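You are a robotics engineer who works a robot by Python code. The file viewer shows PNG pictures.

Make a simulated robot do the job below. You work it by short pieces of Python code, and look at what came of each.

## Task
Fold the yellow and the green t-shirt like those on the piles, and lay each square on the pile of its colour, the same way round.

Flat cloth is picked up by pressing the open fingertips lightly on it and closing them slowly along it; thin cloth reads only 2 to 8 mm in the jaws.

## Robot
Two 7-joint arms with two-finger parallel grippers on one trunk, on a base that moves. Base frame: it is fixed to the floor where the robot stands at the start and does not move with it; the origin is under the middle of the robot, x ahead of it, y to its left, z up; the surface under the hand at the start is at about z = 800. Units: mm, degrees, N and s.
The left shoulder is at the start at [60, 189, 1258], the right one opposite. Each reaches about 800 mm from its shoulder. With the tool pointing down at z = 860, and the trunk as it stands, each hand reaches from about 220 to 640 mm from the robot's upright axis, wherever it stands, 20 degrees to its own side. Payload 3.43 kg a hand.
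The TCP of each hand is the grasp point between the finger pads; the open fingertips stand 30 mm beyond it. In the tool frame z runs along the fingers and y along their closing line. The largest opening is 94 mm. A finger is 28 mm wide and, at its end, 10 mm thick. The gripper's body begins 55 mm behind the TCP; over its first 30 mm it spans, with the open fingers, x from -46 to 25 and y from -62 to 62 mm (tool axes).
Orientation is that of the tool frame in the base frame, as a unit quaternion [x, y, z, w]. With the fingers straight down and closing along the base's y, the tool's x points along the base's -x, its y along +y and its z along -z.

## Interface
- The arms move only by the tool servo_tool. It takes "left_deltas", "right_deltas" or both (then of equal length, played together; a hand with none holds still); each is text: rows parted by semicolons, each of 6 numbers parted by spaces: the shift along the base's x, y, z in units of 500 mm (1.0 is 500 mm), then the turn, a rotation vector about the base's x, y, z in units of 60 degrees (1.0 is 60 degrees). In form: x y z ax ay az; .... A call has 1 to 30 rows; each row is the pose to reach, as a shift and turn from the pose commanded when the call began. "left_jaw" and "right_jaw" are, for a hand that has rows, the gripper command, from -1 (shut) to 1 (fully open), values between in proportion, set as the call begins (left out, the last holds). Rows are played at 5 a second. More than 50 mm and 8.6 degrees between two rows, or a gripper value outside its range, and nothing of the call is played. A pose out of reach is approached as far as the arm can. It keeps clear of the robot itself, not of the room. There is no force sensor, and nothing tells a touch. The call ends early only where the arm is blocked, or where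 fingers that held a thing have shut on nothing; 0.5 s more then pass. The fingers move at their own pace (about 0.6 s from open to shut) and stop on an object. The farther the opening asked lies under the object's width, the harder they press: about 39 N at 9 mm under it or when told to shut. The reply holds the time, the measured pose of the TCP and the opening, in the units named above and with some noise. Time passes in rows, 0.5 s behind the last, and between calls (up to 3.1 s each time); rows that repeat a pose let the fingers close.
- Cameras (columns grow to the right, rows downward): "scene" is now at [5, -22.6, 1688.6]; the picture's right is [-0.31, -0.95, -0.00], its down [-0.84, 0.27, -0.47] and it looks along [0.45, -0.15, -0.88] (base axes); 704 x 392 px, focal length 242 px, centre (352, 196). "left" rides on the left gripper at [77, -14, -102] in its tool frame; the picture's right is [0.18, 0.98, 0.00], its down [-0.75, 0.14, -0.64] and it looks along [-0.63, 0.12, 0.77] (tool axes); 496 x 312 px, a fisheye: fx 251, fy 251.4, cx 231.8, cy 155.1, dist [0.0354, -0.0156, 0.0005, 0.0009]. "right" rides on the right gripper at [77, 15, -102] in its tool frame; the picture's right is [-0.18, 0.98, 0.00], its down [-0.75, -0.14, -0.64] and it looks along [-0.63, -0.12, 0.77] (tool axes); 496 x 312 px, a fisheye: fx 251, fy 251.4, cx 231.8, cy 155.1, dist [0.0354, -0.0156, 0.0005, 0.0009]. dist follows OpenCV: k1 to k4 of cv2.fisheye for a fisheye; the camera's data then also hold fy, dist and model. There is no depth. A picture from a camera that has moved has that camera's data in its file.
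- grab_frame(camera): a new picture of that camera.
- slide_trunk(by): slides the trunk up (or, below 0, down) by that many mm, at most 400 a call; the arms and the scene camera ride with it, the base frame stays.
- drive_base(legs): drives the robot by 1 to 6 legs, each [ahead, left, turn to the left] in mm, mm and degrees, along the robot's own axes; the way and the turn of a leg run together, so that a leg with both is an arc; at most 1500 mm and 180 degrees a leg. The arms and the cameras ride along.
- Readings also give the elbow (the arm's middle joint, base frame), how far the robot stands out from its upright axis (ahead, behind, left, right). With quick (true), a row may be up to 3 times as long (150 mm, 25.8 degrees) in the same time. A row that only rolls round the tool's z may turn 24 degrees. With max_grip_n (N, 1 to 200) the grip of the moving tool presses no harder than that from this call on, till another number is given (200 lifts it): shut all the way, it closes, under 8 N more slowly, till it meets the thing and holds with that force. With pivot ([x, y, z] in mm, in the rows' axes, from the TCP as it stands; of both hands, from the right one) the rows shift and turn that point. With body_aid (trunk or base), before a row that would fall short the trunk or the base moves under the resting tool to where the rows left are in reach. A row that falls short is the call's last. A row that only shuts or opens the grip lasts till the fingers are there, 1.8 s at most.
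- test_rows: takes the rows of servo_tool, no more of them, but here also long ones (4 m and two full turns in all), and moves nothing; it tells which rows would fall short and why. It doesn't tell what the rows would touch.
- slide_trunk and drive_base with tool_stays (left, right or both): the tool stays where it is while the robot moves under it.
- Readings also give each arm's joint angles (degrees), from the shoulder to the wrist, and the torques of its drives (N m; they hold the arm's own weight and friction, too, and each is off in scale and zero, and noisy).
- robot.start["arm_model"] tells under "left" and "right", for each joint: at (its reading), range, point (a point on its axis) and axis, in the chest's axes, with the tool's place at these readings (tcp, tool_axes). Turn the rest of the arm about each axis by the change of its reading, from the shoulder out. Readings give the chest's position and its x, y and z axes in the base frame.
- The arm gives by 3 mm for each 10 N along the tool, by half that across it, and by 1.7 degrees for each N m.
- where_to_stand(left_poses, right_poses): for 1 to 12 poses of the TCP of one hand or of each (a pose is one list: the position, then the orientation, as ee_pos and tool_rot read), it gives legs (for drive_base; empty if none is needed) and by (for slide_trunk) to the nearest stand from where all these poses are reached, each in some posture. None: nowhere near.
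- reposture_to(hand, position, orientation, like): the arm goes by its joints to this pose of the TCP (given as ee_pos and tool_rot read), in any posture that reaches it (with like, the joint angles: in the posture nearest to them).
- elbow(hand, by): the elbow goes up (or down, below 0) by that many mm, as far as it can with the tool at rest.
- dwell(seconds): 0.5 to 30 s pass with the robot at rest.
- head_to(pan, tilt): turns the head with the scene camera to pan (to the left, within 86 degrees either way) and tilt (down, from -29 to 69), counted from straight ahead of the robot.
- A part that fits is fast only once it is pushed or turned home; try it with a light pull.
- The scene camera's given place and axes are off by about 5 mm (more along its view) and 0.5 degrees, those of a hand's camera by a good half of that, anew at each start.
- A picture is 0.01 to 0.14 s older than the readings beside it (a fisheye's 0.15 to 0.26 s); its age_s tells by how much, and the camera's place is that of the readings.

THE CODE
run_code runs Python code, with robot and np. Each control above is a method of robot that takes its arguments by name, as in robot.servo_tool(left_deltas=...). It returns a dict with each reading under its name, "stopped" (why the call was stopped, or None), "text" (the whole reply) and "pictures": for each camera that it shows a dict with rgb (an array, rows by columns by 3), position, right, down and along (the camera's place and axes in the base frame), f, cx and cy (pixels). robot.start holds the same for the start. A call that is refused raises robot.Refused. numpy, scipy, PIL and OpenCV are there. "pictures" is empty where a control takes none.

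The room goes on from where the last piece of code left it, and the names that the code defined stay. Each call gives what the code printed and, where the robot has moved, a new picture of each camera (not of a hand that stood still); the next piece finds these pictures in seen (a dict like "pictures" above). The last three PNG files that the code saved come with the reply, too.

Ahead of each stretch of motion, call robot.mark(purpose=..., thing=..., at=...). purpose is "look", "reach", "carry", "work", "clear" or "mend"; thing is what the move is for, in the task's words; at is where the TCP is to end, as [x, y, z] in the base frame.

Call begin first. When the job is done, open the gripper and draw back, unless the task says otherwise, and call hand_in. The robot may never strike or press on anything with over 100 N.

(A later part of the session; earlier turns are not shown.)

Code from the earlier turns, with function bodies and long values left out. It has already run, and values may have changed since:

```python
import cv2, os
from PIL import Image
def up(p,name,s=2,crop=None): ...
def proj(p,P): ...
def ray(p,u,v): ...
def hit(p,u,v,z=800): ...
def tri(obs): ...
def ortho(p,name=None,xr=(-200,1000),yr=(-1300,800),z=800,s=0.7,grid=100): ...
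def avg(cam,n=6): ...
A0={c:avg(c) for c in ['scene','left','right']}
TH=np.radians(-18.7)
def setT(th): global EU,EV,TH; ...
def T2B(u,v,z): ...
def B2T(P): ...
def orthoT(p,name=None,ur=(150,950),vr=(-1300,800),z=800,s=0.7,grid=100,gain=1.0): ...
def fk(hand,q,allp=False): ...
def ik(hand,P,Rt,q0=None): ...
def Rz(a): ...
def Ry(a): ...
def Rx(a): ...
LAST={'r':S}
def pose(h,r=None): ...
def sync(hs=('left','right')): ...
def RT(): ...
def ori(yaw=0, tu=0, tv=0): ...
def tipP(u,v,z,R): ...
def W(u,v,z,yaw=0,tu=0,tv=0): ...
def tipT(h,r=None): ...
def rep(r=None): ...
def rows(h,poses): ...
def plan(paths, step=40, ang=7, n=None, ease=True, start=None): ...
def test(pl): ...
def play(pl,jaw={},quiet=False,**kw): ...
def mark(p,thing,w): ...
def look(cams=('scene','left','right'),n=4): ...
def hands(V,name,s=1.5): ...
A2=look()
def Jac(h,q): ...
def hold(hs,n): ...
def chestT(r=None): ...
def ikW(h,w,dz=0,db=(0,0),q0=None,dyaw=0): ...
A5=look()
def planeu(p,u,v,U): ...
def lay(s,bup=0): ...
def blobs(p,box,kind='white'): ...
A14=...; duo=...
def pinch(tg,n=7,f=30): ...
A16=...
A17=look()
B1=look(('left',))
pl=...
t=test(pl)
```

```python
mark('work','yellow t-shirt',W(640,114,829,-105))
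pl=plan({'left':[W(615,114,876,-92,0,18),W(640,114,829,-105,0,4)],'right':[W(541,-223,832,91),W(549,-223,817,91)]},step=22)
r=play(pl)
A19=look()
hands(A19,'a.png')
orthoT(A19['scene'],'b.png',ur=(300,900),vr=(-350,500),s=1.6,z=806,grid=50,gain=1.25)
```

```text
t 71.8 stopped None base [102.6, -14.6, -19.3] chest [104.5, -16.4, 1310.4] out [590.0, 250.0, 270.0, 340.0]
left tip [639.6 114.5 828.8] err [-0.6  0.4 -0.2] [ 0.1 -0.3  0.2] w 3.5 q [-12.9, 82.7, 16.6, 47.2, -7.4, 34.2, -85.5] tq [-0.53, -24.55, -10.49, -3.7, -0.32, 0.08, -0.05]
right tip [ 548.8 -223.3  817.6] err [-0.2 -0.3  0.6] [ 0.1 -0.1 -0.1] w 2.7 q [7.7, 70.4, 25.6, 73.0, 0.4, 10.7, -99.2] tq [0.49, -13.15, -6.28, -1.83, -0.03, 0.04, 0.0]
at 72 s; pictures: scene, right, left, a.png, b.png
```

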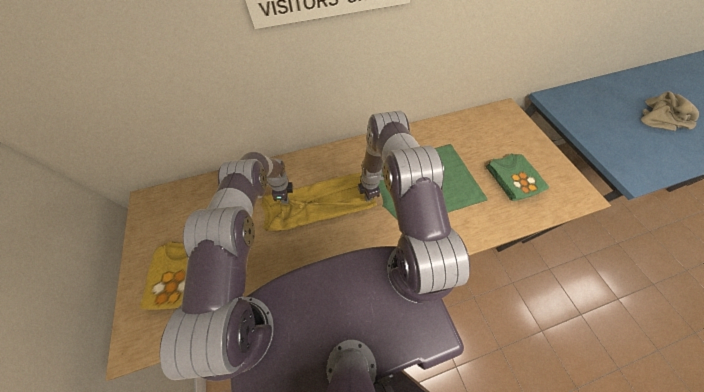

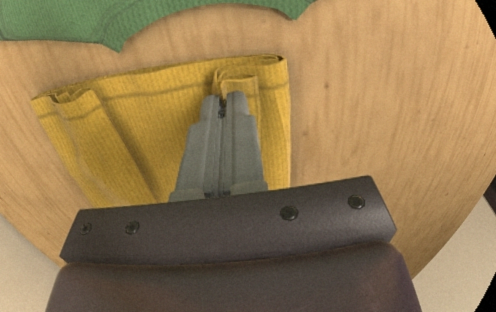

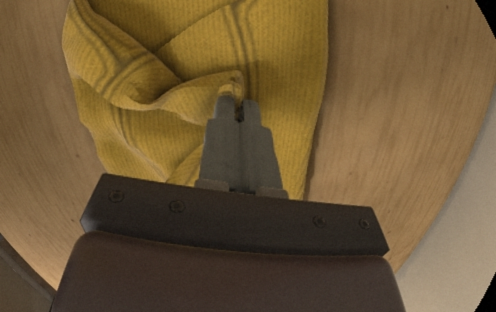

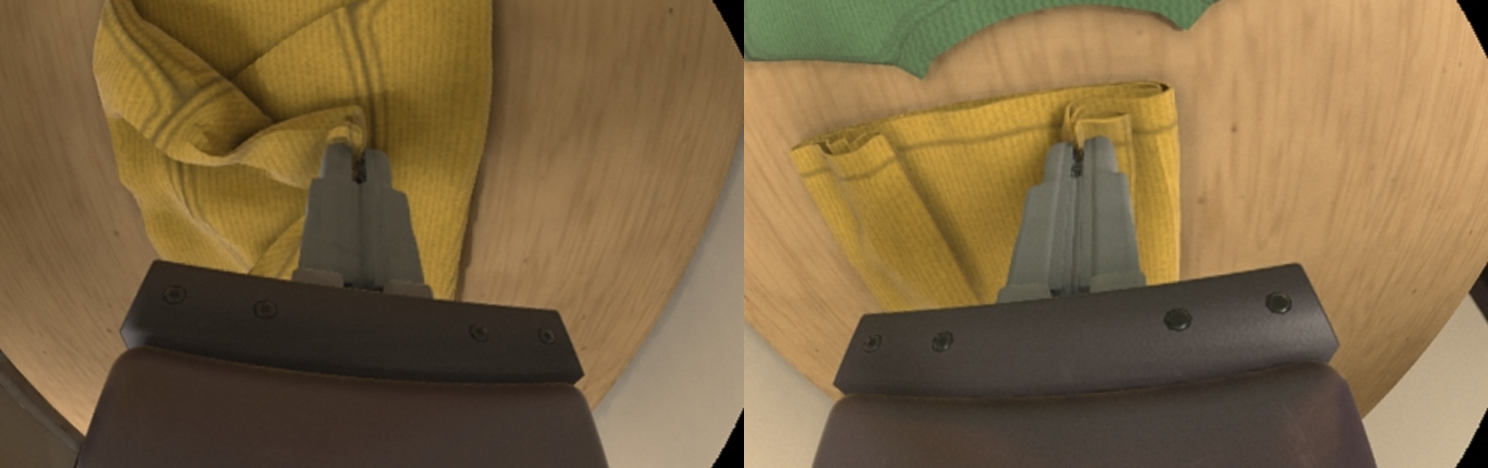

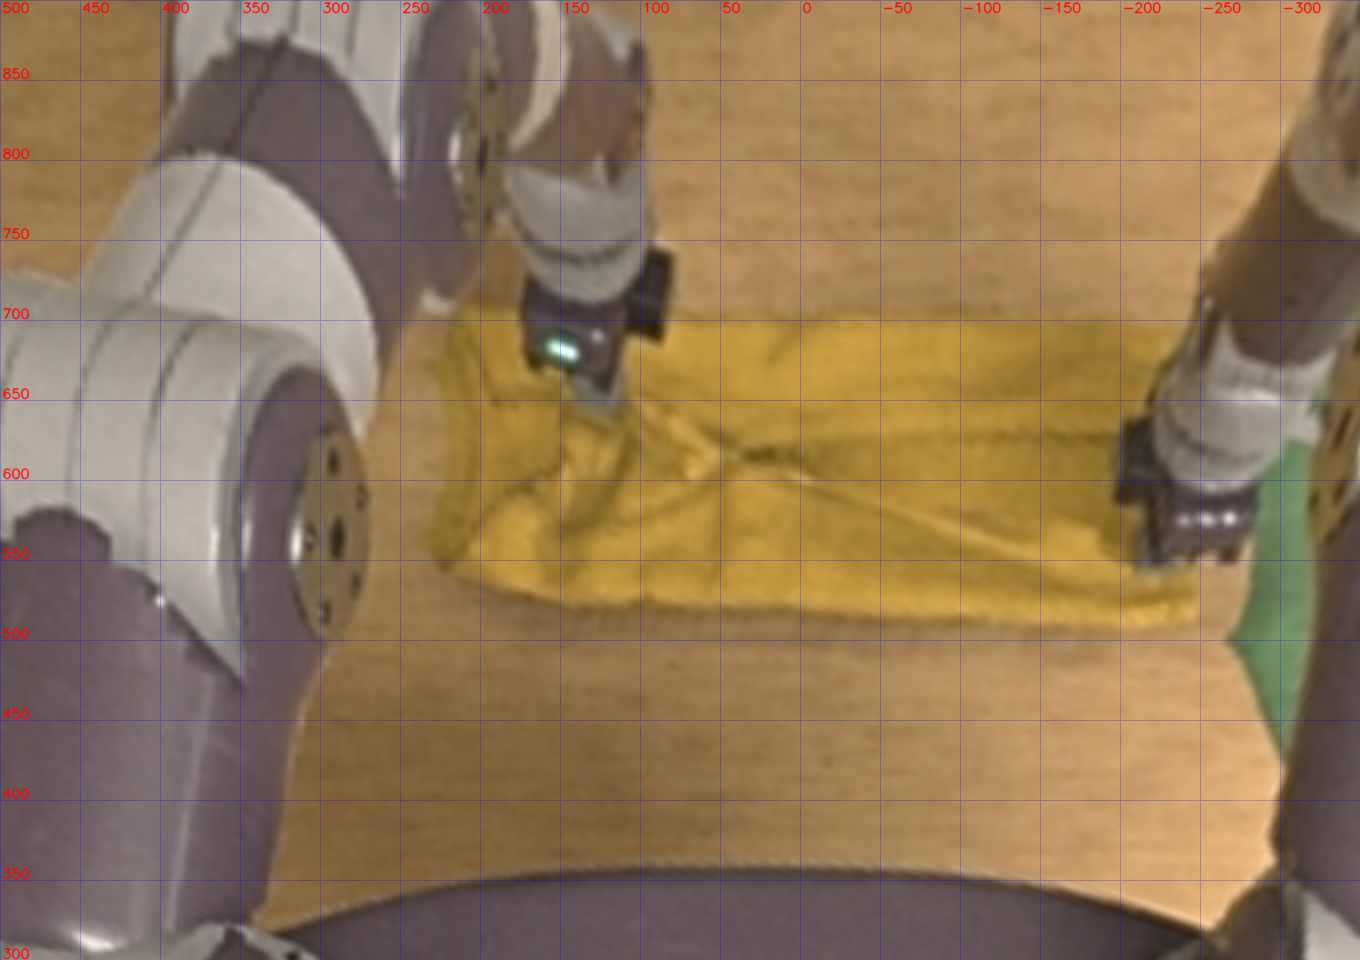

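```python
mark('clear','yellow t-shirt',W(700,100,828,-105))
pl={'left':[W(648,112,828,-105,0,3),W(664,108,826,-105,0,2),W(682,104,825,-105),W(698,100,825,-105)],
    'right':[W(557,-223,816,91),W(574,-223,814,91),W(592,-223,814,91),W(610,-223,814,91)]}
r=play(pl,jaw={'left':34,'right':34},max_grip_n=200)
A20=look()
hands(A20,'a.png')
orthoT(A20['scene'],'b.png',ur=(300,900),vr=(-350,500),s=1.6,z=806,grid=50,gain=1.25)
```

```text
t 73.2 stopped None base [102.6, -14.6, -19.3] chest [104.6, -16.5, 1308.9] out [650.0, 250.0, 260.0, 340.0]
left tip [692.4 102.  823.7] err [-5.7  1.9 -1.3] [ 0.1 -0.2  0.3] w 34.6 q [-11.2, 108.1, -2.9, 19.1, -0.2, 55.3, -93.2] tq [-0.41, -25.52, -11.32, -4.67, -0.18, -0.1, -0.01]
right tip [ 610.  -222.7  814. ] err [-0.   0.2  0. ] [ 0.1 -0.1 -0.1] w 33.5 q [6.6, 79.6, 17.2, 59.5, 0.2, 23.5, -97.9] tq [0.5, -14.68, -7.12, -2.64, 0.05, -0.04, 0.01]
at 73 s; pictures: scene, right, left, a.png, b.png
```

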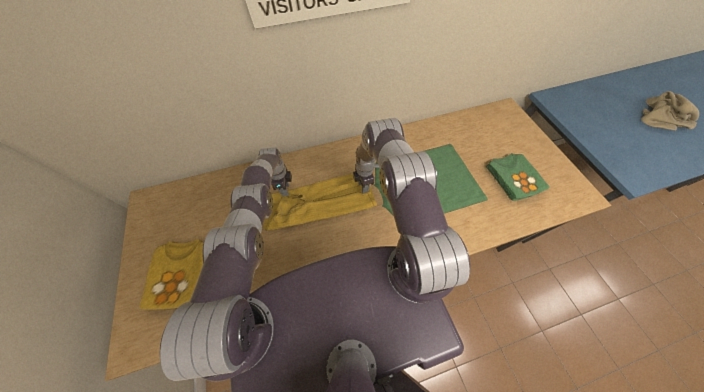

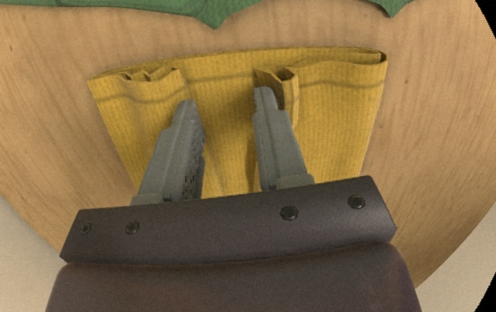

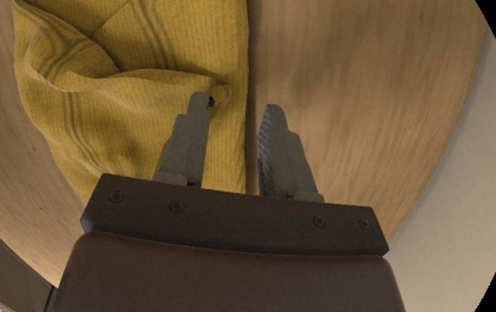

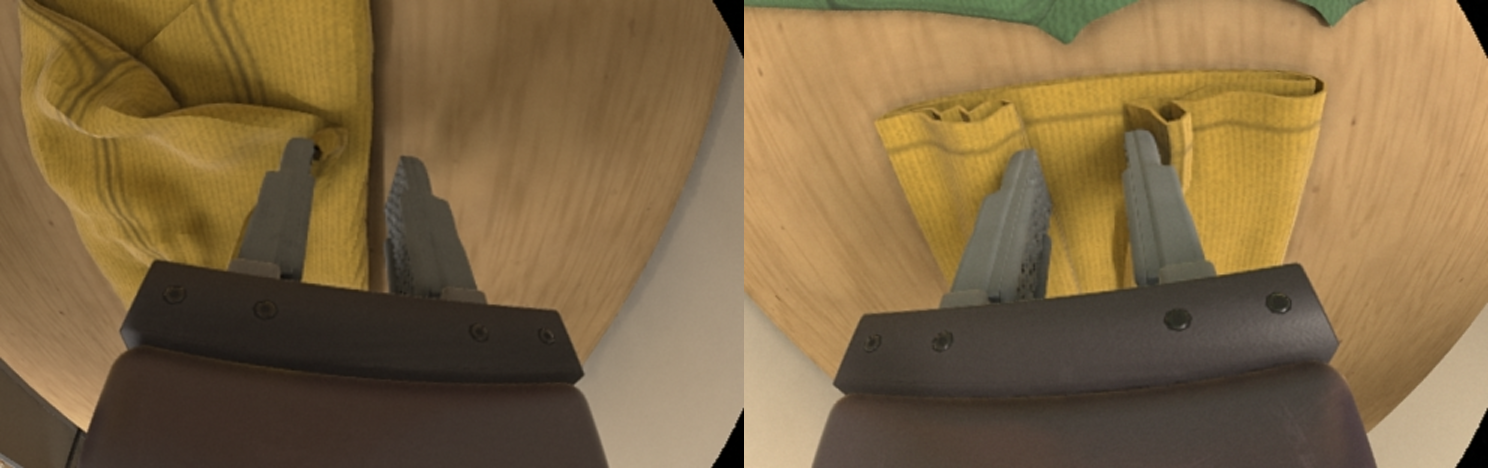

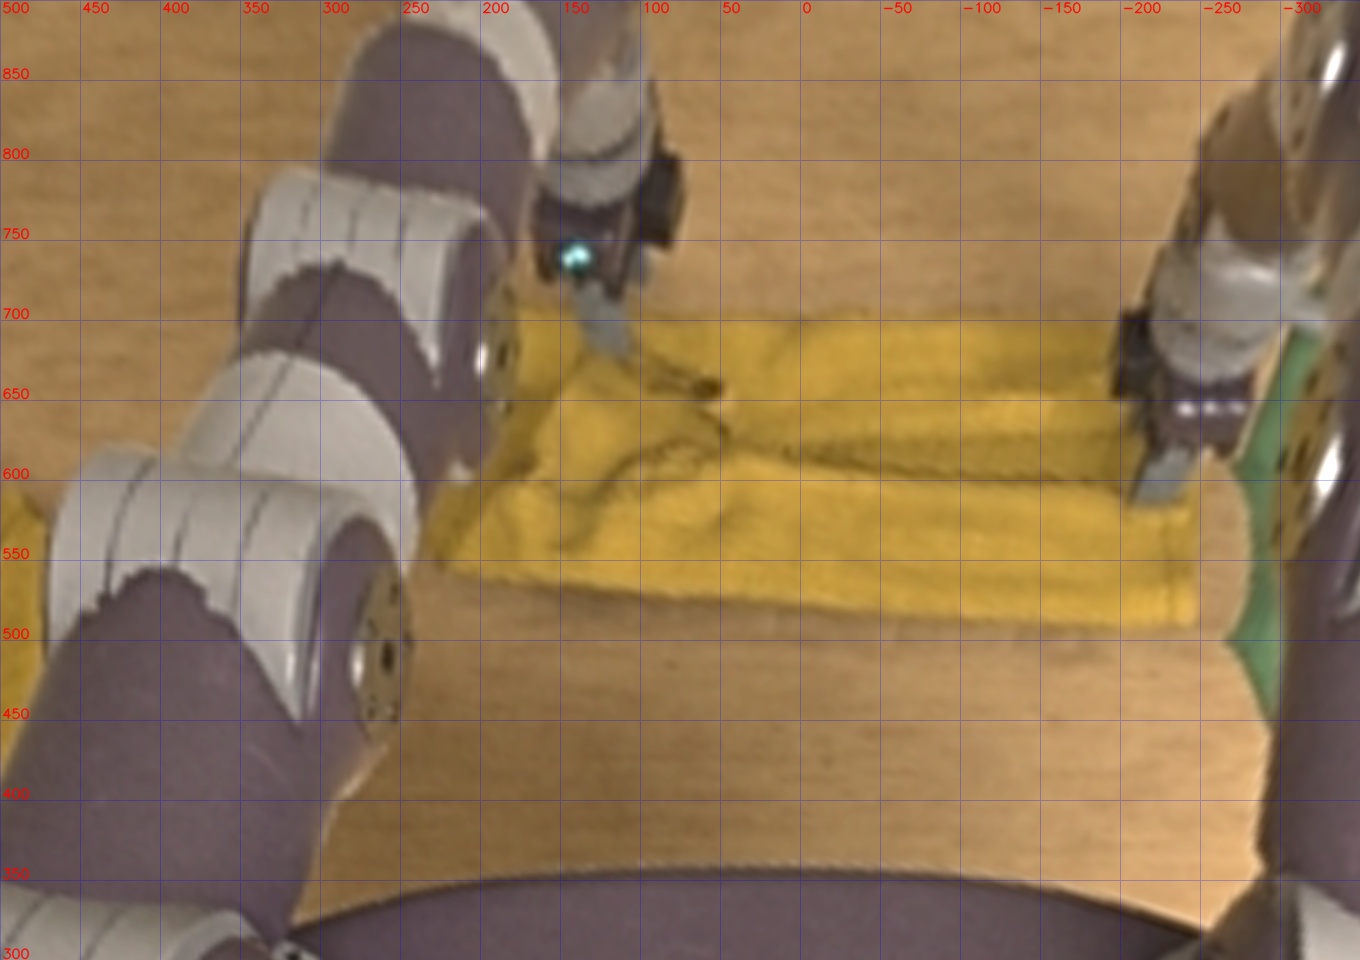

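```python
sync()
print('table leg', [B2T(hit(A0['scene'],241,281,0)).round(), B2T(hit(A0['scene'],529,291,0)).round(), B2T(hit(A0['scene'],561,292,0)).round()])
def segd(a,b,c,d):
    t=np.linspace(0,1,8)[:,None]; P=a+(b-a)*t; Q=c+(d-c)*t
    return np.min(np.linalg.norm(P[:,None]-Q[None],axis=-1))
def caps(h,q):
    P,R,p=fk(h,q,True)
    cam=P+R@np.array([77,-14 if h=='left' else 15,-102])
    return [(p[1],p[2],62),(p[2],p[3],60),(p[3],p[4],52),(p[4],p[5],42),(p[5],P-R[:,2]*100,42),(P+R@np.array([-10,-40,-75]),P+R@np.array([-10,40,-75]),36),(cam,cam,22),(P-R[:,2]*55,P+R[:,2]*25,16)]
def evalstand(bu,bv,hd,cz,pairs):
    Rc=RT()@Rz(hd); c=T2B(bu,bv,cz); q={'left':[-20,60,20,80,0,10,-120],'right':[-10,60,20,80,0,10,0]}; worst=0; gap=1e9; info=[]
    for wl,wr in pairs:
        for h,w in (('left',wl),('right',wr)):
            q[h],e=ik(h,Rc.T@(w[0]-c),Rc.T@w[1],q[h]); worst=max(worst,e)
        g=min(segd(a,b,c2,d)-r1-r2 for a,b,r1 in caps('left',q['left']) for c2,d,r2 in caps('right',q['right']))
        gap=min(gap,g); info.append((round(g),int(q['left'][6]),int(q['left'][5]),int(q['right'][5])))
    return round(worst,1),round(gap),info
pairs=[(W(675,-228,802,-180),W(535,-225,802,0)),(W(678,-15,1020,-180),W(540,-15,1020,0)),(W(682,205,820,-180),W(545,205,820,0))]
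for hd in (0,-15,-30):
  for bu,bv in ((200,-60),(240,-60),(200,0),(240,0),(200,60),(230,60),(200,120)):
    print(hd,bu,bv,evalstand(bu,bv,hd,1260,pairs))
```

```text
table leg [array([261., 728.,   0.]), array([  239., -1172.,     0.]), array([  237., -1379.,     0.])]
0 200 -60 (np.float64(16.5), -4, [(-4, -139, 51, -9), (8, -160, 36, 26), (15, -168, 12, 46)])
0 240 -60 (np.float64(9.0), -20, [(-20, -136, 41, -17), (8, -158, 31, 22), (-3, -168, 6, 39)])
0 200 0 (np.float64(27.6), -9, [(9, -134, 51, -9), (11, -153, 40, 21), (-9, -168, 13, 31)])
0 240 0 (np.float64(10.5), -18, [(7, -131, 51, -16), (9, -151, 34, 16), (-18, -168, 6, 25)])
0 200 60 (np.float64(57.4), -18, [(13, -131, 51, -6), (9, -147, 45, 17), (-18, -168, 15, 20)])
0 230 60 (np.float64(44.0), -24, [(20, -128, 51, -12), (11, -145, 41, 13), (-24, -168, 9, 16)])
0 200 120 (np.float64(90.6), -23, [(-1, -127, 45, -2), (14, -142, 51, 15), (-23, -165, 18, 12)])
-15 200 -60 (np.float64(12.9), -10, [(-10, -137, 35, -1), (18, -161, 29, 31), (25, -168, 5, 51)])
-15 240 -60 (np.float64(0.0), -24, [(-24, -134, 27, -7), (18, -159, 24, 27), (15, -168, 0, 51)])
-15 200 0 (np.float64(64.0), 6, [(16, -132, 50, 0), (47, -153, 32, -13), (6, -168, 4, -7)])
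-15 240 0 (np.float64(0.0), 2, [(2, -129, 39, -7), (26, -150, 27, 23), (3, -168, 0, 34)])
-15 200 60 (np.float64(25.7), -4, [(24, -128, 51, 1), (31, -146, 36, 24), (-4, -168, 5, 29)])
-15 230 60 (np.float64(14.2), -2, [(25, -126, 51, -3), (30, -144, 32, 20), (-2, -161, 0, 25)])
-15 200 120 (np.float64(58.0), 9, [(17, -125, 50, 5), (29, -140, 42, 22), (9, -167, 8, 20)])
-30 200 -60 (np.float64(30.0), 6, [(14, -137, 22, 8), (14, -164, 22, 38), (6, -168, 1, 51)])
-30 240 -60 (np.float64(14.6), -12, [(5, -133, 16, 1), (12, -162, 17, 33), (-12, -168, 0, 51)])
-30 200 0 (np.float64(3.4), 5, [(18, -132, 32, 9), (29, -155, 25, 34), (5, -168, 0, 51)])
-30 240 0 (np.float64(0.0), -26, [(8, -128, 26, 1), (30, -152, 20, 29), (-26, -168, 0, 43)])
-30 200 60 (np.float64(0.0), 4, [(33, -127, 47, 10), (40, -147, 29, 30), (4, -164, 0, 38)])
-30 230 60 (np.float64(0.0), -8, [(29, -125, 40, 5), (41, -145, 25, 26), (-8, -162, 0, 32)])
-30 200 120 (np.float64(24.2), 12, [(34, -124, 51, 14), (41, -140, 33, 28), (12, -155, 0, 28)])
at 73 s; pictures: none, as the robot has not moved
```

```python
pairs=[(W(682,-232,802,-180),W(528,-226,802,0)),(W(686,-15,1020,-180),W(534,-15,1020,0,12)),(W(692,205,820,-180),W(538,205,820,0,10)),(W(690,195,803,-180),W(554,195,803,0,6))]
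res=[]
for hd,bu in ((-25,205),(-35,190),(-45,170)):
  for bv in (40,70,100,130,160):
    for cz in (1200,1280):
      e=evalstand(bu,bv,hd,cz,pairs)
      if e[0]<12: print(hd,bu,bv,cz,e)
```

```text
-25 205 40 1200 (np.float64(3.2), -48, [(34, -129, 47, 7), (63, -149, 39, 21), (-48, -168, 4, 26), (-28, -168, 2, 30)])
-25 205 70 1200 (np.float64(11.4), -43, [(41, -127, 51, 8), (69, -146, 40, 19), (-43, -168, 4, -20), (-34, -168, 2, -21)])
-35 190 40 1200 (np.float64(2.9), -61, [(43, -130, 40, 16), (53, -152, 37, 25), (-61, -168, 2, 31), (-36, -168, 1, 38)])
-35 190 40 1280 (np.float64(0.0), -22, [(39, -130, 41, 13), (42, -152, 24, 15), (-22, -168, 0, 31), (12, -167, 0, 40)])
-35 190 70 1200 (np.float64(1.8), -52, [(45, -128, 47, 17), (65, -148, 38, 23), (-52, -168, 2, 26), (-31, -168, 1, 32)])
-35 190 70 1280 (np.float64(1.1), -16, [(42, -128, 51, 14), (50, -148, 26, 13), (-16, -164, 0, 25), (9, -163, 0, 33)])
-35 190 100 1200 (np.float64(4.9), -40, [(48, -126, 51, 19), (71, -144, 39, 22), (-40, -168, 2, 22), (-24, -168, 1, 28)])
-45 170 40 1200 (np.float64(4.9), -75, [(50, -132, 34, 26), (37, -156, 35, 30), (-75, -168, 3, 39), (-40, -168, 1, 49)])
-45 170 40 1280 (np.float64(11.2), -12, [(47, -132, 34, 24), (30, -156, 23, 20), (-12, -168, 0, 42), (39, -167, 0, 51)])
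-45 170 70 1200 (np.float64(3.1), -68, [(54, -130, 40, 28), (50, -152, 37, 29), (-68, -168, 2, 33), (-40, -168, 1, 42)])
-45 170 70 1280 (np.float64(0.0), -27, [(52, -130, 41, 26), (42, -152, 25, 18), (-27, -168, 0, 33), (36, -167, 0, 50)])
-45 170 100 1200 (np.float64(2.0), -57, [(51, -128, 47, 30), (62, -148, 38, 28), (-57, -168, 2, 29), (-34, -168, 1, 37)])
-45 170 100 1280 (np.float64(1.9), -26, [(47, -128, 51, 28), (51, -148, 26, 17), (-26, -164, 0, 28), (9, -163, 0, 39)])
-45 170 130 1200 (np.float64(5.6), -44, [(48, -126, 51, 32), (69, -144, 40, 27), (-44, -168, 3, 25), (-25, -168, 1, 32)])
at 73 s; pictures: none, as the robot has not moved
```

```python
for st in ((200,50,-30),(200,70,-30),(190,70,-35),(205,40,-25)):
  for tvn,tvf in ((0,0),(20,0),(20,-10)):
    pairs=[(W(682,-232,802,-180),W(528,-226,802,0)),(W(686,-15,1020,-180),W(534,-15,1020,0)),(W(692,205,820,-180,0,tvf),W(538,205,820,0,0,tvn))]
    print(st,tvn,tvf,evalstand(*st,1309,pairs))
def baseT(r=None):
    r=r or LAST['r']; x,y,hd=r['robot x, y, heading']; b=B2T([x,y,0]); return b[0],b[1],hd-np.degrees(TH)
def pre(w,st):
    # pose to take now so that after driving to stand st the hand is at w
    bu,bv,hd=baseT(); Rd=Rz(hd-st[2]); return (T2B(bu,bv,0)+Rd@(w[0]-T2B(st[0],st[1],0)),Rd@w[1])
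def legs_to(st):
    bu,bv,hd=baseT(); d=Rz(-hd)@np.array([st[0]-bu,st[1]-bv,0]); a=np.radians(st[2]-hd)
    if abs(a)>1e-3:
        M=np.array([[np.sin(a),np.cos(a)-1],[1-np.cos(a),np.sin(a)]])/a; d=np.linalg.solve(M,d[:2])
    return [[float(d[0]),float(d[1]),float(st[2]-hd)]]
print(baseT(),legs_to((200,50,-30)))
```

```text
(200, 50, -30) 0 0 (np.float64(5.5), 23, [(39, -128, 51, 8), (29, -149, 22, 24), (23, -165, 0, 41)])
(200, 50, -30) 20 0 (np.float64(5.5), 29, [(39, -128, 51, 8), (29, -149, 22, 24), (45, -165, 0, 23)])
(200, 50, -30) 20 -10 (np.float64(5.5), 29, [(39, -128, 51, 8), (29, -149, 22, 24), (46, -94, -9, 23)])
(200, 70, -30) 0 0 (np.float64(15.7), 19, [(40, -127, 51, 9), (32, -146, 23, 23), (19, -162, 0, 36)])
(200, 70, -30) 20 0 (np.float64(15.7), 32, [(40, -127, 51, 9), (32, -146, 23, 23), (52, -162, 0, 22)])
(200, 70, -30) 20 -10 (np.float64(15.7), 32, [(40, -127, 51, 9), (32, -146, 23, 23), (54, -98, -9, 22)])
(190, 70, -35) 0 0 (np.float64(8.4), 22, [(43, -128, 51, 14), (34, -148, 22, 27), (22, -164, 0, 42)])
(190, 70, -35) 20 0 (np.float64(8.4), 34, [(43, -128, 51, 14), (34, -148, 22, 27), (44, -164, 0, 25)])
(190, 70, -35) 20 -10 (np.float64(8.4), 34, [(43, -128, 51, 14), (34, -148, 22, 27), (45, -97, -9, 25)])
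(205, 40, -25) 0 0 (np.float64(9.6), 23, [(34, -129, 51, 3), (25, -149, 23, 21), (23, -167, 0, 38)])
(205, 40, -25) 20 0 (np.float64(9.6), 25, [(34, -129, 51, 3), (25, -149, 23, 21), (49, -167, 0, 21)])
(205, 40, -25) 20 -10 (np.float64(9.6), 25, [(34, -129, 51, 3), (25, -149, 23, 21), (53, -86, -10, 21)])
(np.float64(101.69446862874887), np.float64(19.953822949911416), np.float64(-0.10000000000000142)) [[88.12837033536046, 55.165623548775315, -29.9]]
at 73 s; pictures: none, as the robot has not moved
```

```python
def bearing(p,uv,bv=0,bu=0,mirror=False):
    o=B2T(p['position'])[:2]-[bu,bv]; d=B2T(ray(p,*uv))[:2]; d/=np.linalg.norm(d)
    if mirror: o=o*[1,-1]; d=d*[1,-1]
    return [round(float(o[1]+d[1]*(U-o[0])/d[0])) for U in (-40,-60,-80,-100,-120)]
print(bearing(A5['right'],(321,42)),bearing(A5['right'],(396,119)))
print(bearing(A2['right'],(437,113)),bearing(A2['right'],(490,175)))
print(bearing(A2['left'],(0,31),mirror=True),bearing(A2['left'],(60,9),mirror=True))
print('dark face far edge',bearing(A5['right'],(400,110)),'dark face near edge',bearing(A5['right'],(400,62)),bearing(A2['right'],(452,54)),bearing(A2['right'],(441,101)))
up(A14['right'],'a.png',5,(400,40,496,220))
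print('table edge',[B2T(hit(A14['right'],*uv,800)).round() for uv in [(476,30),(462,110),(440,190)]])
```

```text
[33, 53, 72, 92, 111] [39, 59, 79, 99, 119]
[62, 76, 90, 104, 118] [66, 80, 94, 108, 123]
[60, 79, 98, 117, 136] [66, 85, 105, 124, 143]
dark face far edge [14, 32, 50, 68, 86] dark face near edge [-76, -65, -53, -41, -30] [-88, -81, -74, -67, -59] [27, 40, 52, 65, 77]
table edge [array([ 237., -253.,  800.]), array([ 231., -167.,  800.]), array([212., -39., 800.])]
at 73 s; pictures: a.png
```

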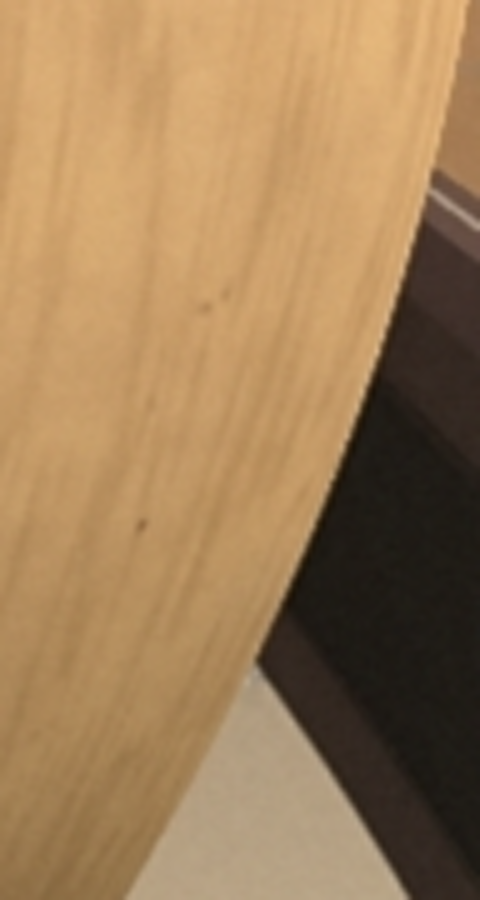

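```python
ST=(205,32,-30)
gl,gr=W(682,-232,875,-180),W(528,-226,875,0)
pl_,pr_=pre(gl,ST),pre(gr,ST); print(B2T(pl_[0]),B2T(pr_[0]))
mark('reach','yellow t-shirt',W(682,-232,802,-180))
pl=plan({'left':[W(686,100,856,-108),pl_],'right':[W(618,-220,848,88),pr_]},step=42,ang=8)
t=test(pl)
if 'every row' in t['text']:
    r=play(pl,jaw={'left':44,'right':44})
    A21=look()
    orthoT(A21['left'],'a.png',ur=(400,800),vr=(-350,350),s=2,z=806,grid=50,gain=1.25)
    orthoT(A21['scene'],'b.png',ur=(300,900),vr=(-350,500),s=1.6,z=806,grid=50,gain=1.25)
    r=robot.drive_base(legs=legs_to(ST)); LAST['r']=r; sync(); rep(); print(baseT())
```

```text
[646.80498117  28.87173309 905.        ] [510.31195539 -42.69399833 905.        ]
10 rows: every row is in reach
t 75.7 stopped None base [102.6, -14.6, -19.3] chest [104.5, -15.4, 1308.8] out [630.0, 250.0, 270.0, 270.0]
left tip [645.3  29.6 875.9] err [-1.3  0.7  0.9] [-0.   0.4  0.1] w 44.6 q [-20.1, 81.4, 8.3, 50.8, 0.0, 39.7, -129.7] tq [-0.31, -24.52, -11.64, -4.43, 0.0, 0.16, -0.03]
right tip [510.5 -42.9 875.5] err [ 0.1 -0.   0.5] [-0.3 -0.1  0.1] w 43.5 q [-20.5, 56.3, 30.0, 84.5, -3.0, 9.2, -6.8] tq [0.44, -11.95, -6.67, -1.48, -0.07, 0.16, 0.06]
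t 78.0 stopped None base [205.5, -35.8, -48.9] chest [206.3, -39.3, 1308.8] out [630.0, 260.0, 270.0, 270.0]
left tip [ 684.  -227.2  875.7] err [0. 0. 0.] [0. 0. 0.] w 44.6 q [-20.1, 81.4, 8.3, 50.8, 0.1, 39.7, -129.7] tq [-0.62, -25.56, -11.02, -3.99, -0.13, -0.07, -0.01]
right tip [ 530.4 -223.5  874.9] err [0. 0. 0.] [0. 0. 0.] w 43.5 q [-20.4, 56.4, 29.9, 84.5, -1.9, 9.3, -7.7] tq [0.25, -12.73, -6.02, -1.25, -0.07, 0.02, 0.07]
(np.float64(205.84277003704366), np.float64(33.77342185027703), np.float64(-29.7))
at 78 s; pictures: scene, right, left, a.png, b.png
```

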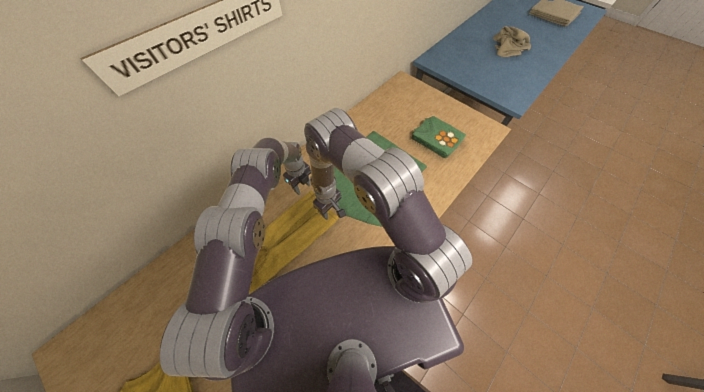

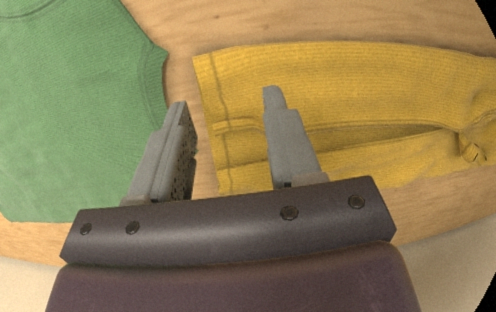

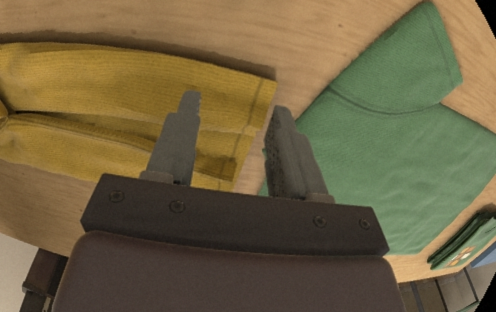

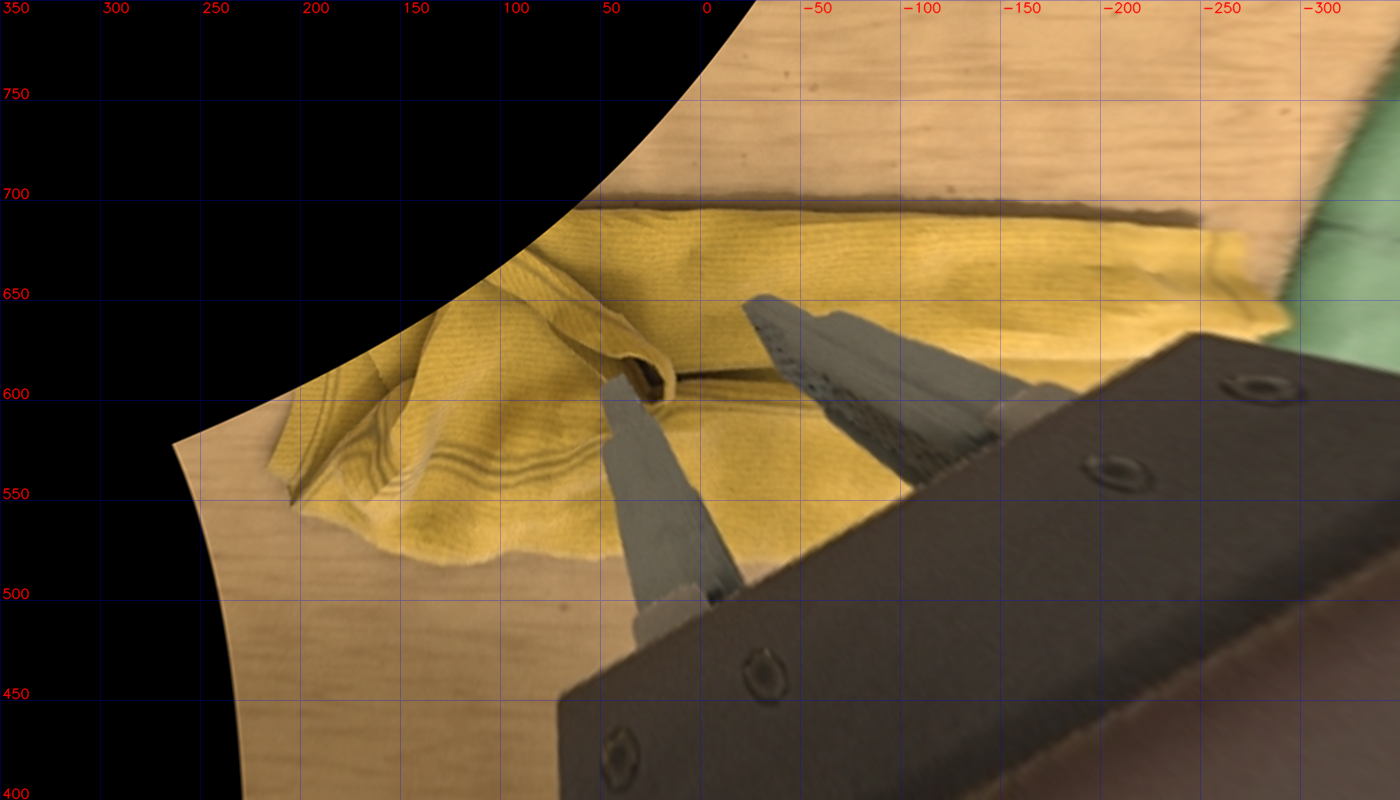

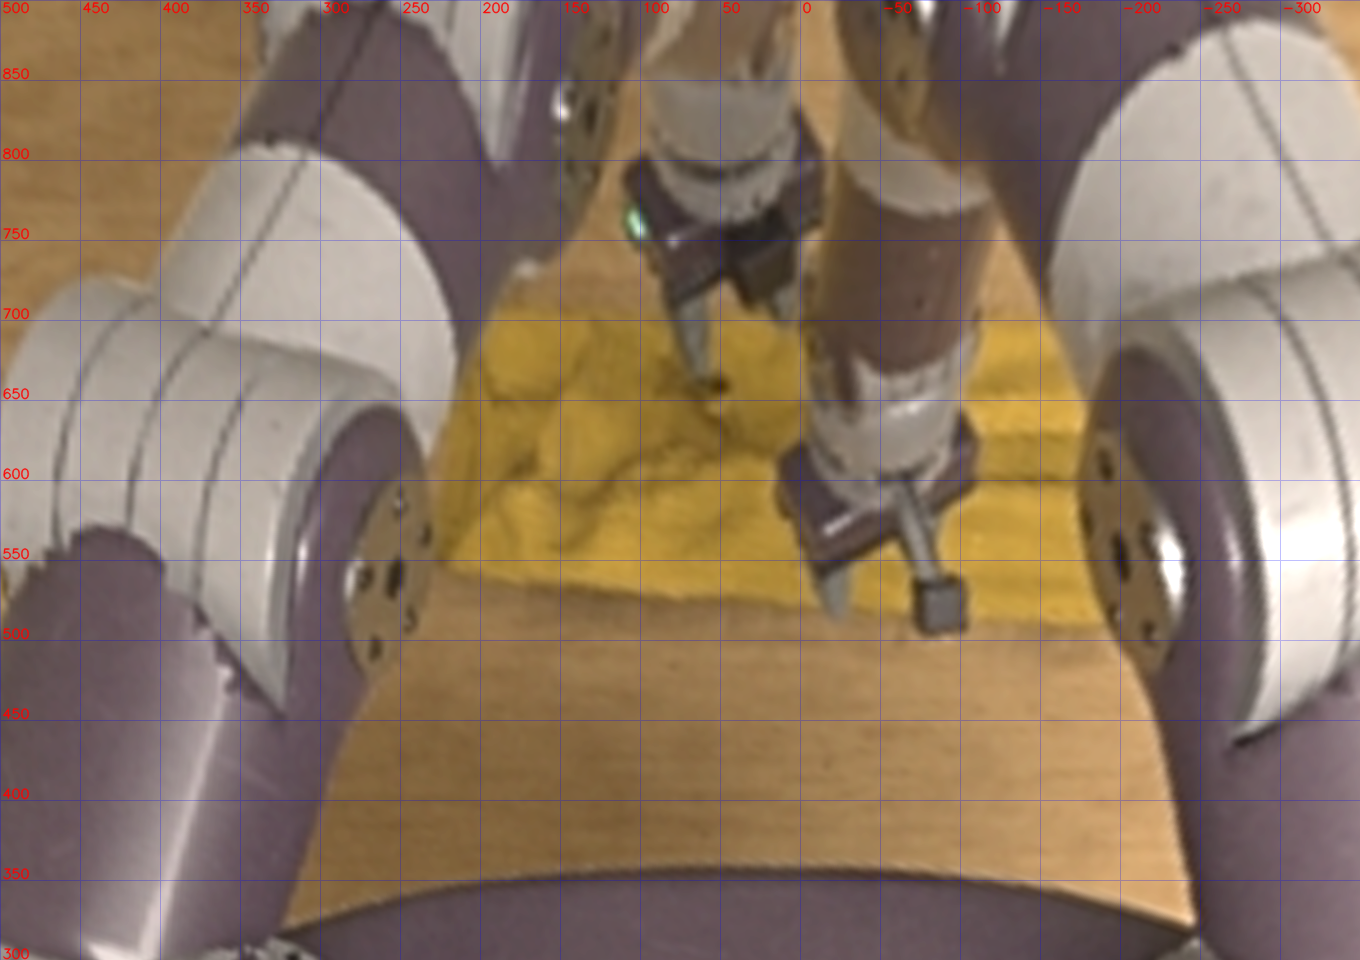

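```python
pl=plan({'left':[W(680,-232,836,-180)],'right':[W(529,-225,836,0)]},step=25,ease=False)
r=play(pl)
A22=look(('left','right'))
duo(A22,'a.png',(640,-220),(570,-220),z=807,half=100,gl=1.2)
```

```text
t 78.8 stopped None base [205.6, -35.8, -48.9] chest [206.1, -39.1, 1308.9] out [630.0, 260.0, 270.0, 270.0]
left tip [ 679.4 -232.2  836. ] err [-0.5 -0.3  0. ] [0.1 0.1 0.1] w 44.6 q [-20.8, 90.5, 6.0, 42.8, 0.0, 40.7, -129.4] tq [-0.27, -25.26, -10.82, -3.94, -0.09, -0.07, -0.03]
right tip [ 528.  -225.   835.8] err [-0.9  0.1 -0.2] [-0.2  0.3  0.1] w 43.5 q [-20.1, 63.6, 29.9, 78.9, -2.2, 7.8, -7.5] tq [0.17, -13.18, -6.08, -1.39, -0.07, 0.0, 0.07]
at 79 s; pictures: scene, right, left, a.png
```

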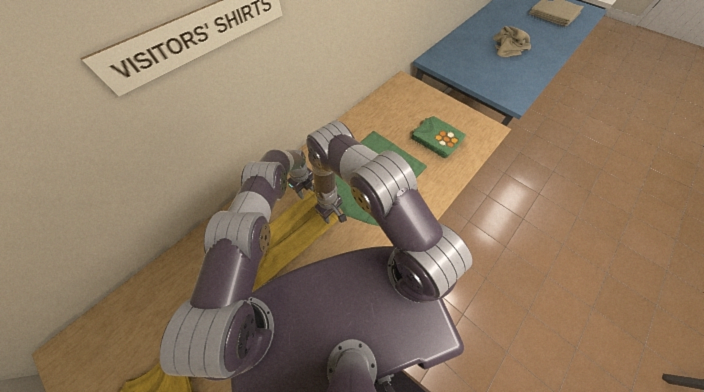

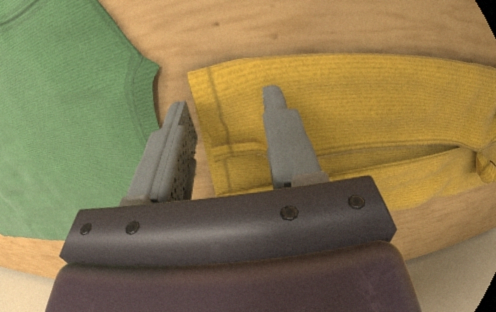

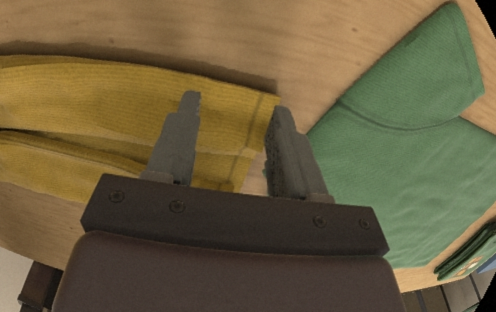

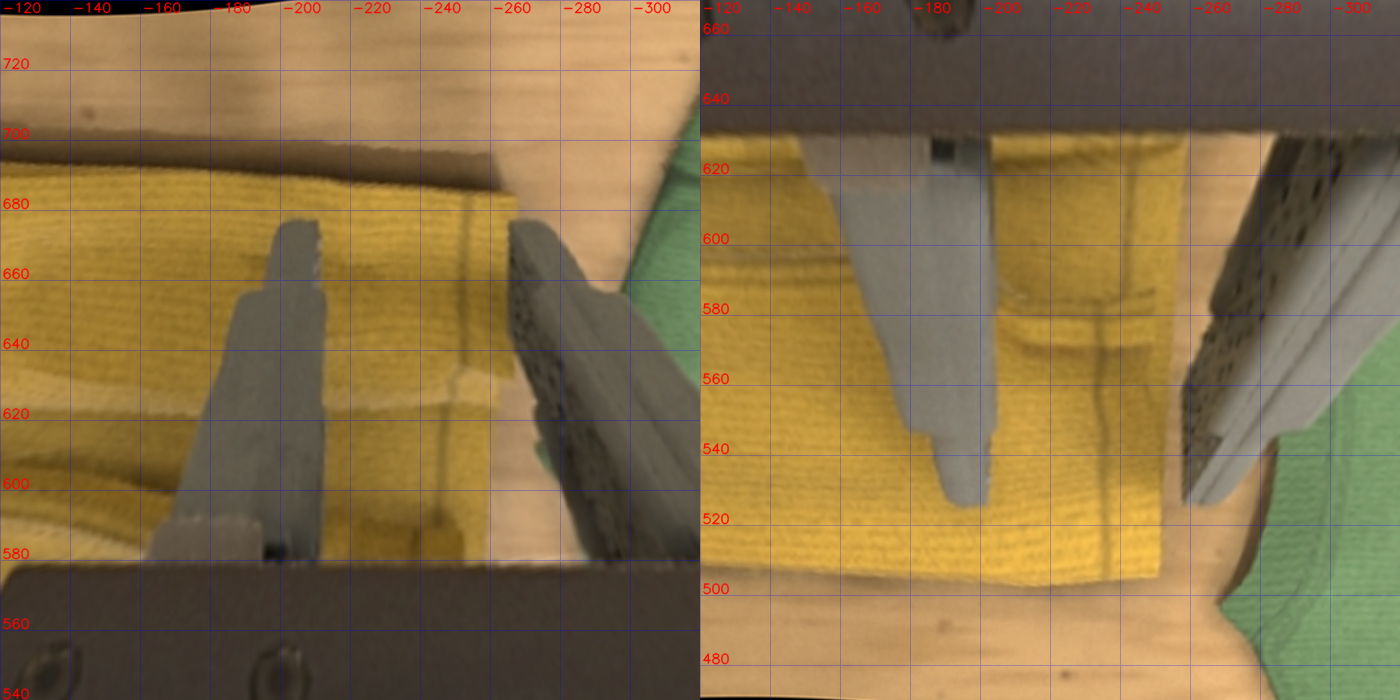

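```python
mark('reach','yellow t-shirt',W(674,-236,800,-183))
r=pinch({'left':W(674,-236,800,-183),'right':W(523,-222,801,-3)},n=8)
A23=look(('left','right')); hands(A23,'a.png')
```

```text
t 80.1 stopped None base [205.6, -35.8, -48.9] chest [205.2, -37.5, 1309.2] out [630.0, 260.0, 270.0, 270.0]
left tip [ 673.9 -235.7  802.2] err [-0.1  0.4  2.2] [-0.2 -0.  -0.1] w 44.3 q [-21.5, 101.0, 2.0, 33.4, 0.1, 43.5, -131.8] tq [-0.47, -20.68, -8.23, -2.84, 0.01, 0.17, 0.0]
right tip [ 523.6 -222.   805.3] err [0.5 0.1 4.3] [-0.2 -0.3  0.1] w 43.5 q [-20.3, 69.4, 29.5, 75.0, -1.5, 5.8, -5.0] tq [0.36, -9.2, -3.31, -0.19, -0.01, 0.23, 0.13]
t 83.2 stopped None base [205.6, -35.8, -48.9] chest [205.0, -37.4, 1309.0] out [630.0, 260.0, 270.0, 270.0]
left tip [ 673.7 -235.7  802.3] err [-0.2  0.4  2.3] [-0.1  0.1 -0.1] w 5.1 q [-21.5, 101.2, 1.7, 33.1, 0.1, 43.9, -131.9] tq [-0.38, -21.35, -9.21, -3.48, -0.12, -0.21, -0.01]
right tip [ 523.7 -221.4  805.2] err [0.6 0.7 4.2] [-0.2 -0.3  0.1] w 6.8 q [-20.4, 69.8, 28.8, 75.5, -1.4, 5.6, -5.0] tq [0.4, -8.56, -3.29, -0.44, 0.02, 0.2, 0.05]
at 83 s; pictures: scene, right, left, a.png
```

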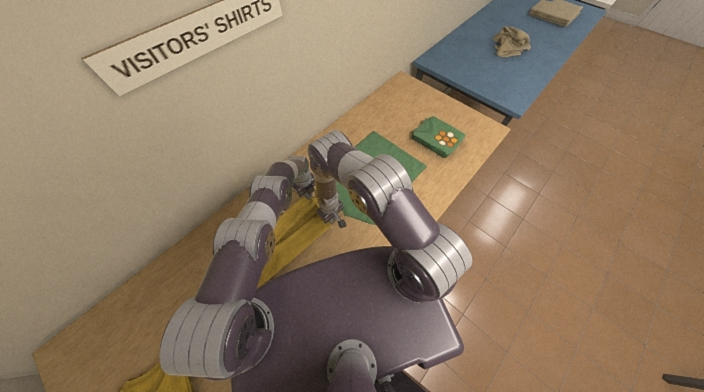

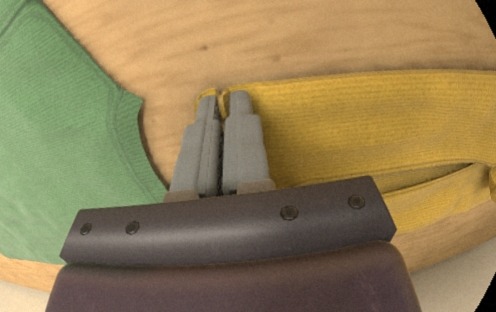

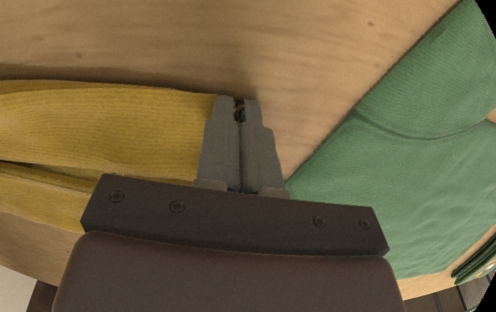

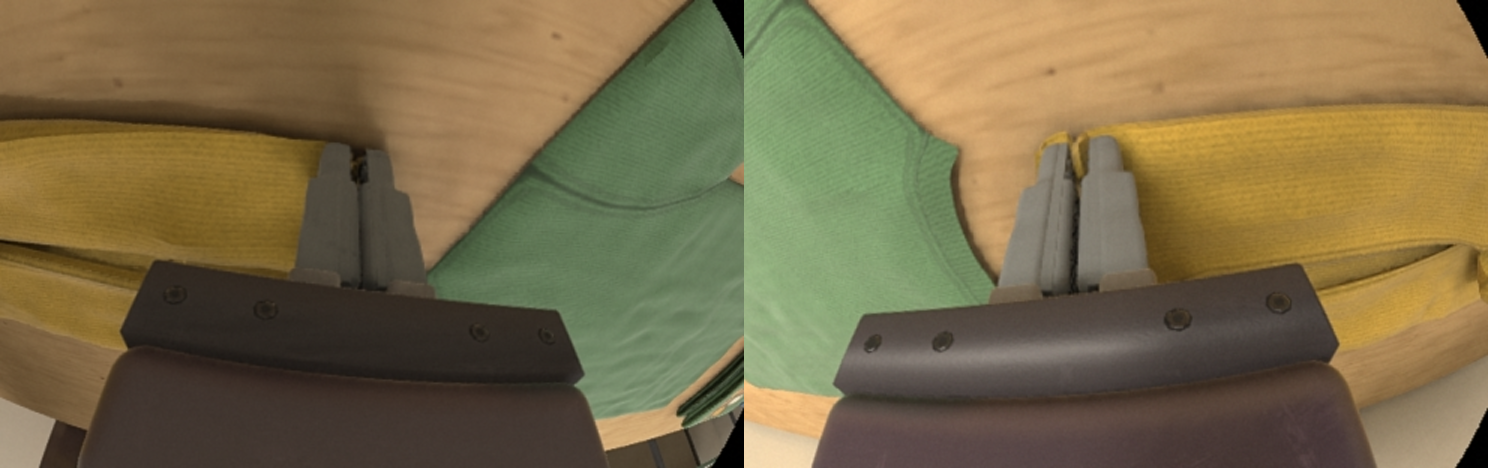

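```python
mark('work','yellow t-shirt',W(688,146,832,-180))
pl=plan({'left':[W(676,-168,925,-183),W(681,-44,992,-182),W(686,78,935,-180),W(687,128,868,-179)],
         'right':[W(525,-158,925,-3),W(530,-37,992,-2),W(535,81,935,0),W(536,129,868,1)]},step=32)
t=test(pl)
if 'every row' in t['text']:
    r=play(pl)
    A24=look()
    hands(A24,'a.png')
    duo(A24,'b.png',(640,100),(590,100),z=808,half=170,gl=1.2)
```

```text
18 rows: every row is in reach
t 87.9 stopped None base [205.6, -35.8, -48.9] chest [207.1, -36.1, 1308.7] out [460.0, 260.0, 400.0, 270.0]
left tip [686.4 128.  868.4] err [-0.6 -0.1  0.4] [ 0.2  0.2 -0.1] w 5.1 q [22.8, 53.4, 35.2, 88.2, -3.7, 3.2, -168.4] tq [-0.32, -19.11, -8.16, -1.16, 0.08, -0.09, 0.01]
right tip [535.1 128.9 868.1] err [-1.   0.   0.1] [-0.3 -0.1  0. ] w 6.8 q [-67.9, 71.9, 17.6, 62.0, -0.7, 28.5, 37.8] tq [0.4, -14.65, -7.95, -3.42, 0.01, 0.12, 0.03]
at 88 s; pictures: scene, right, left, a.png, b.png
```

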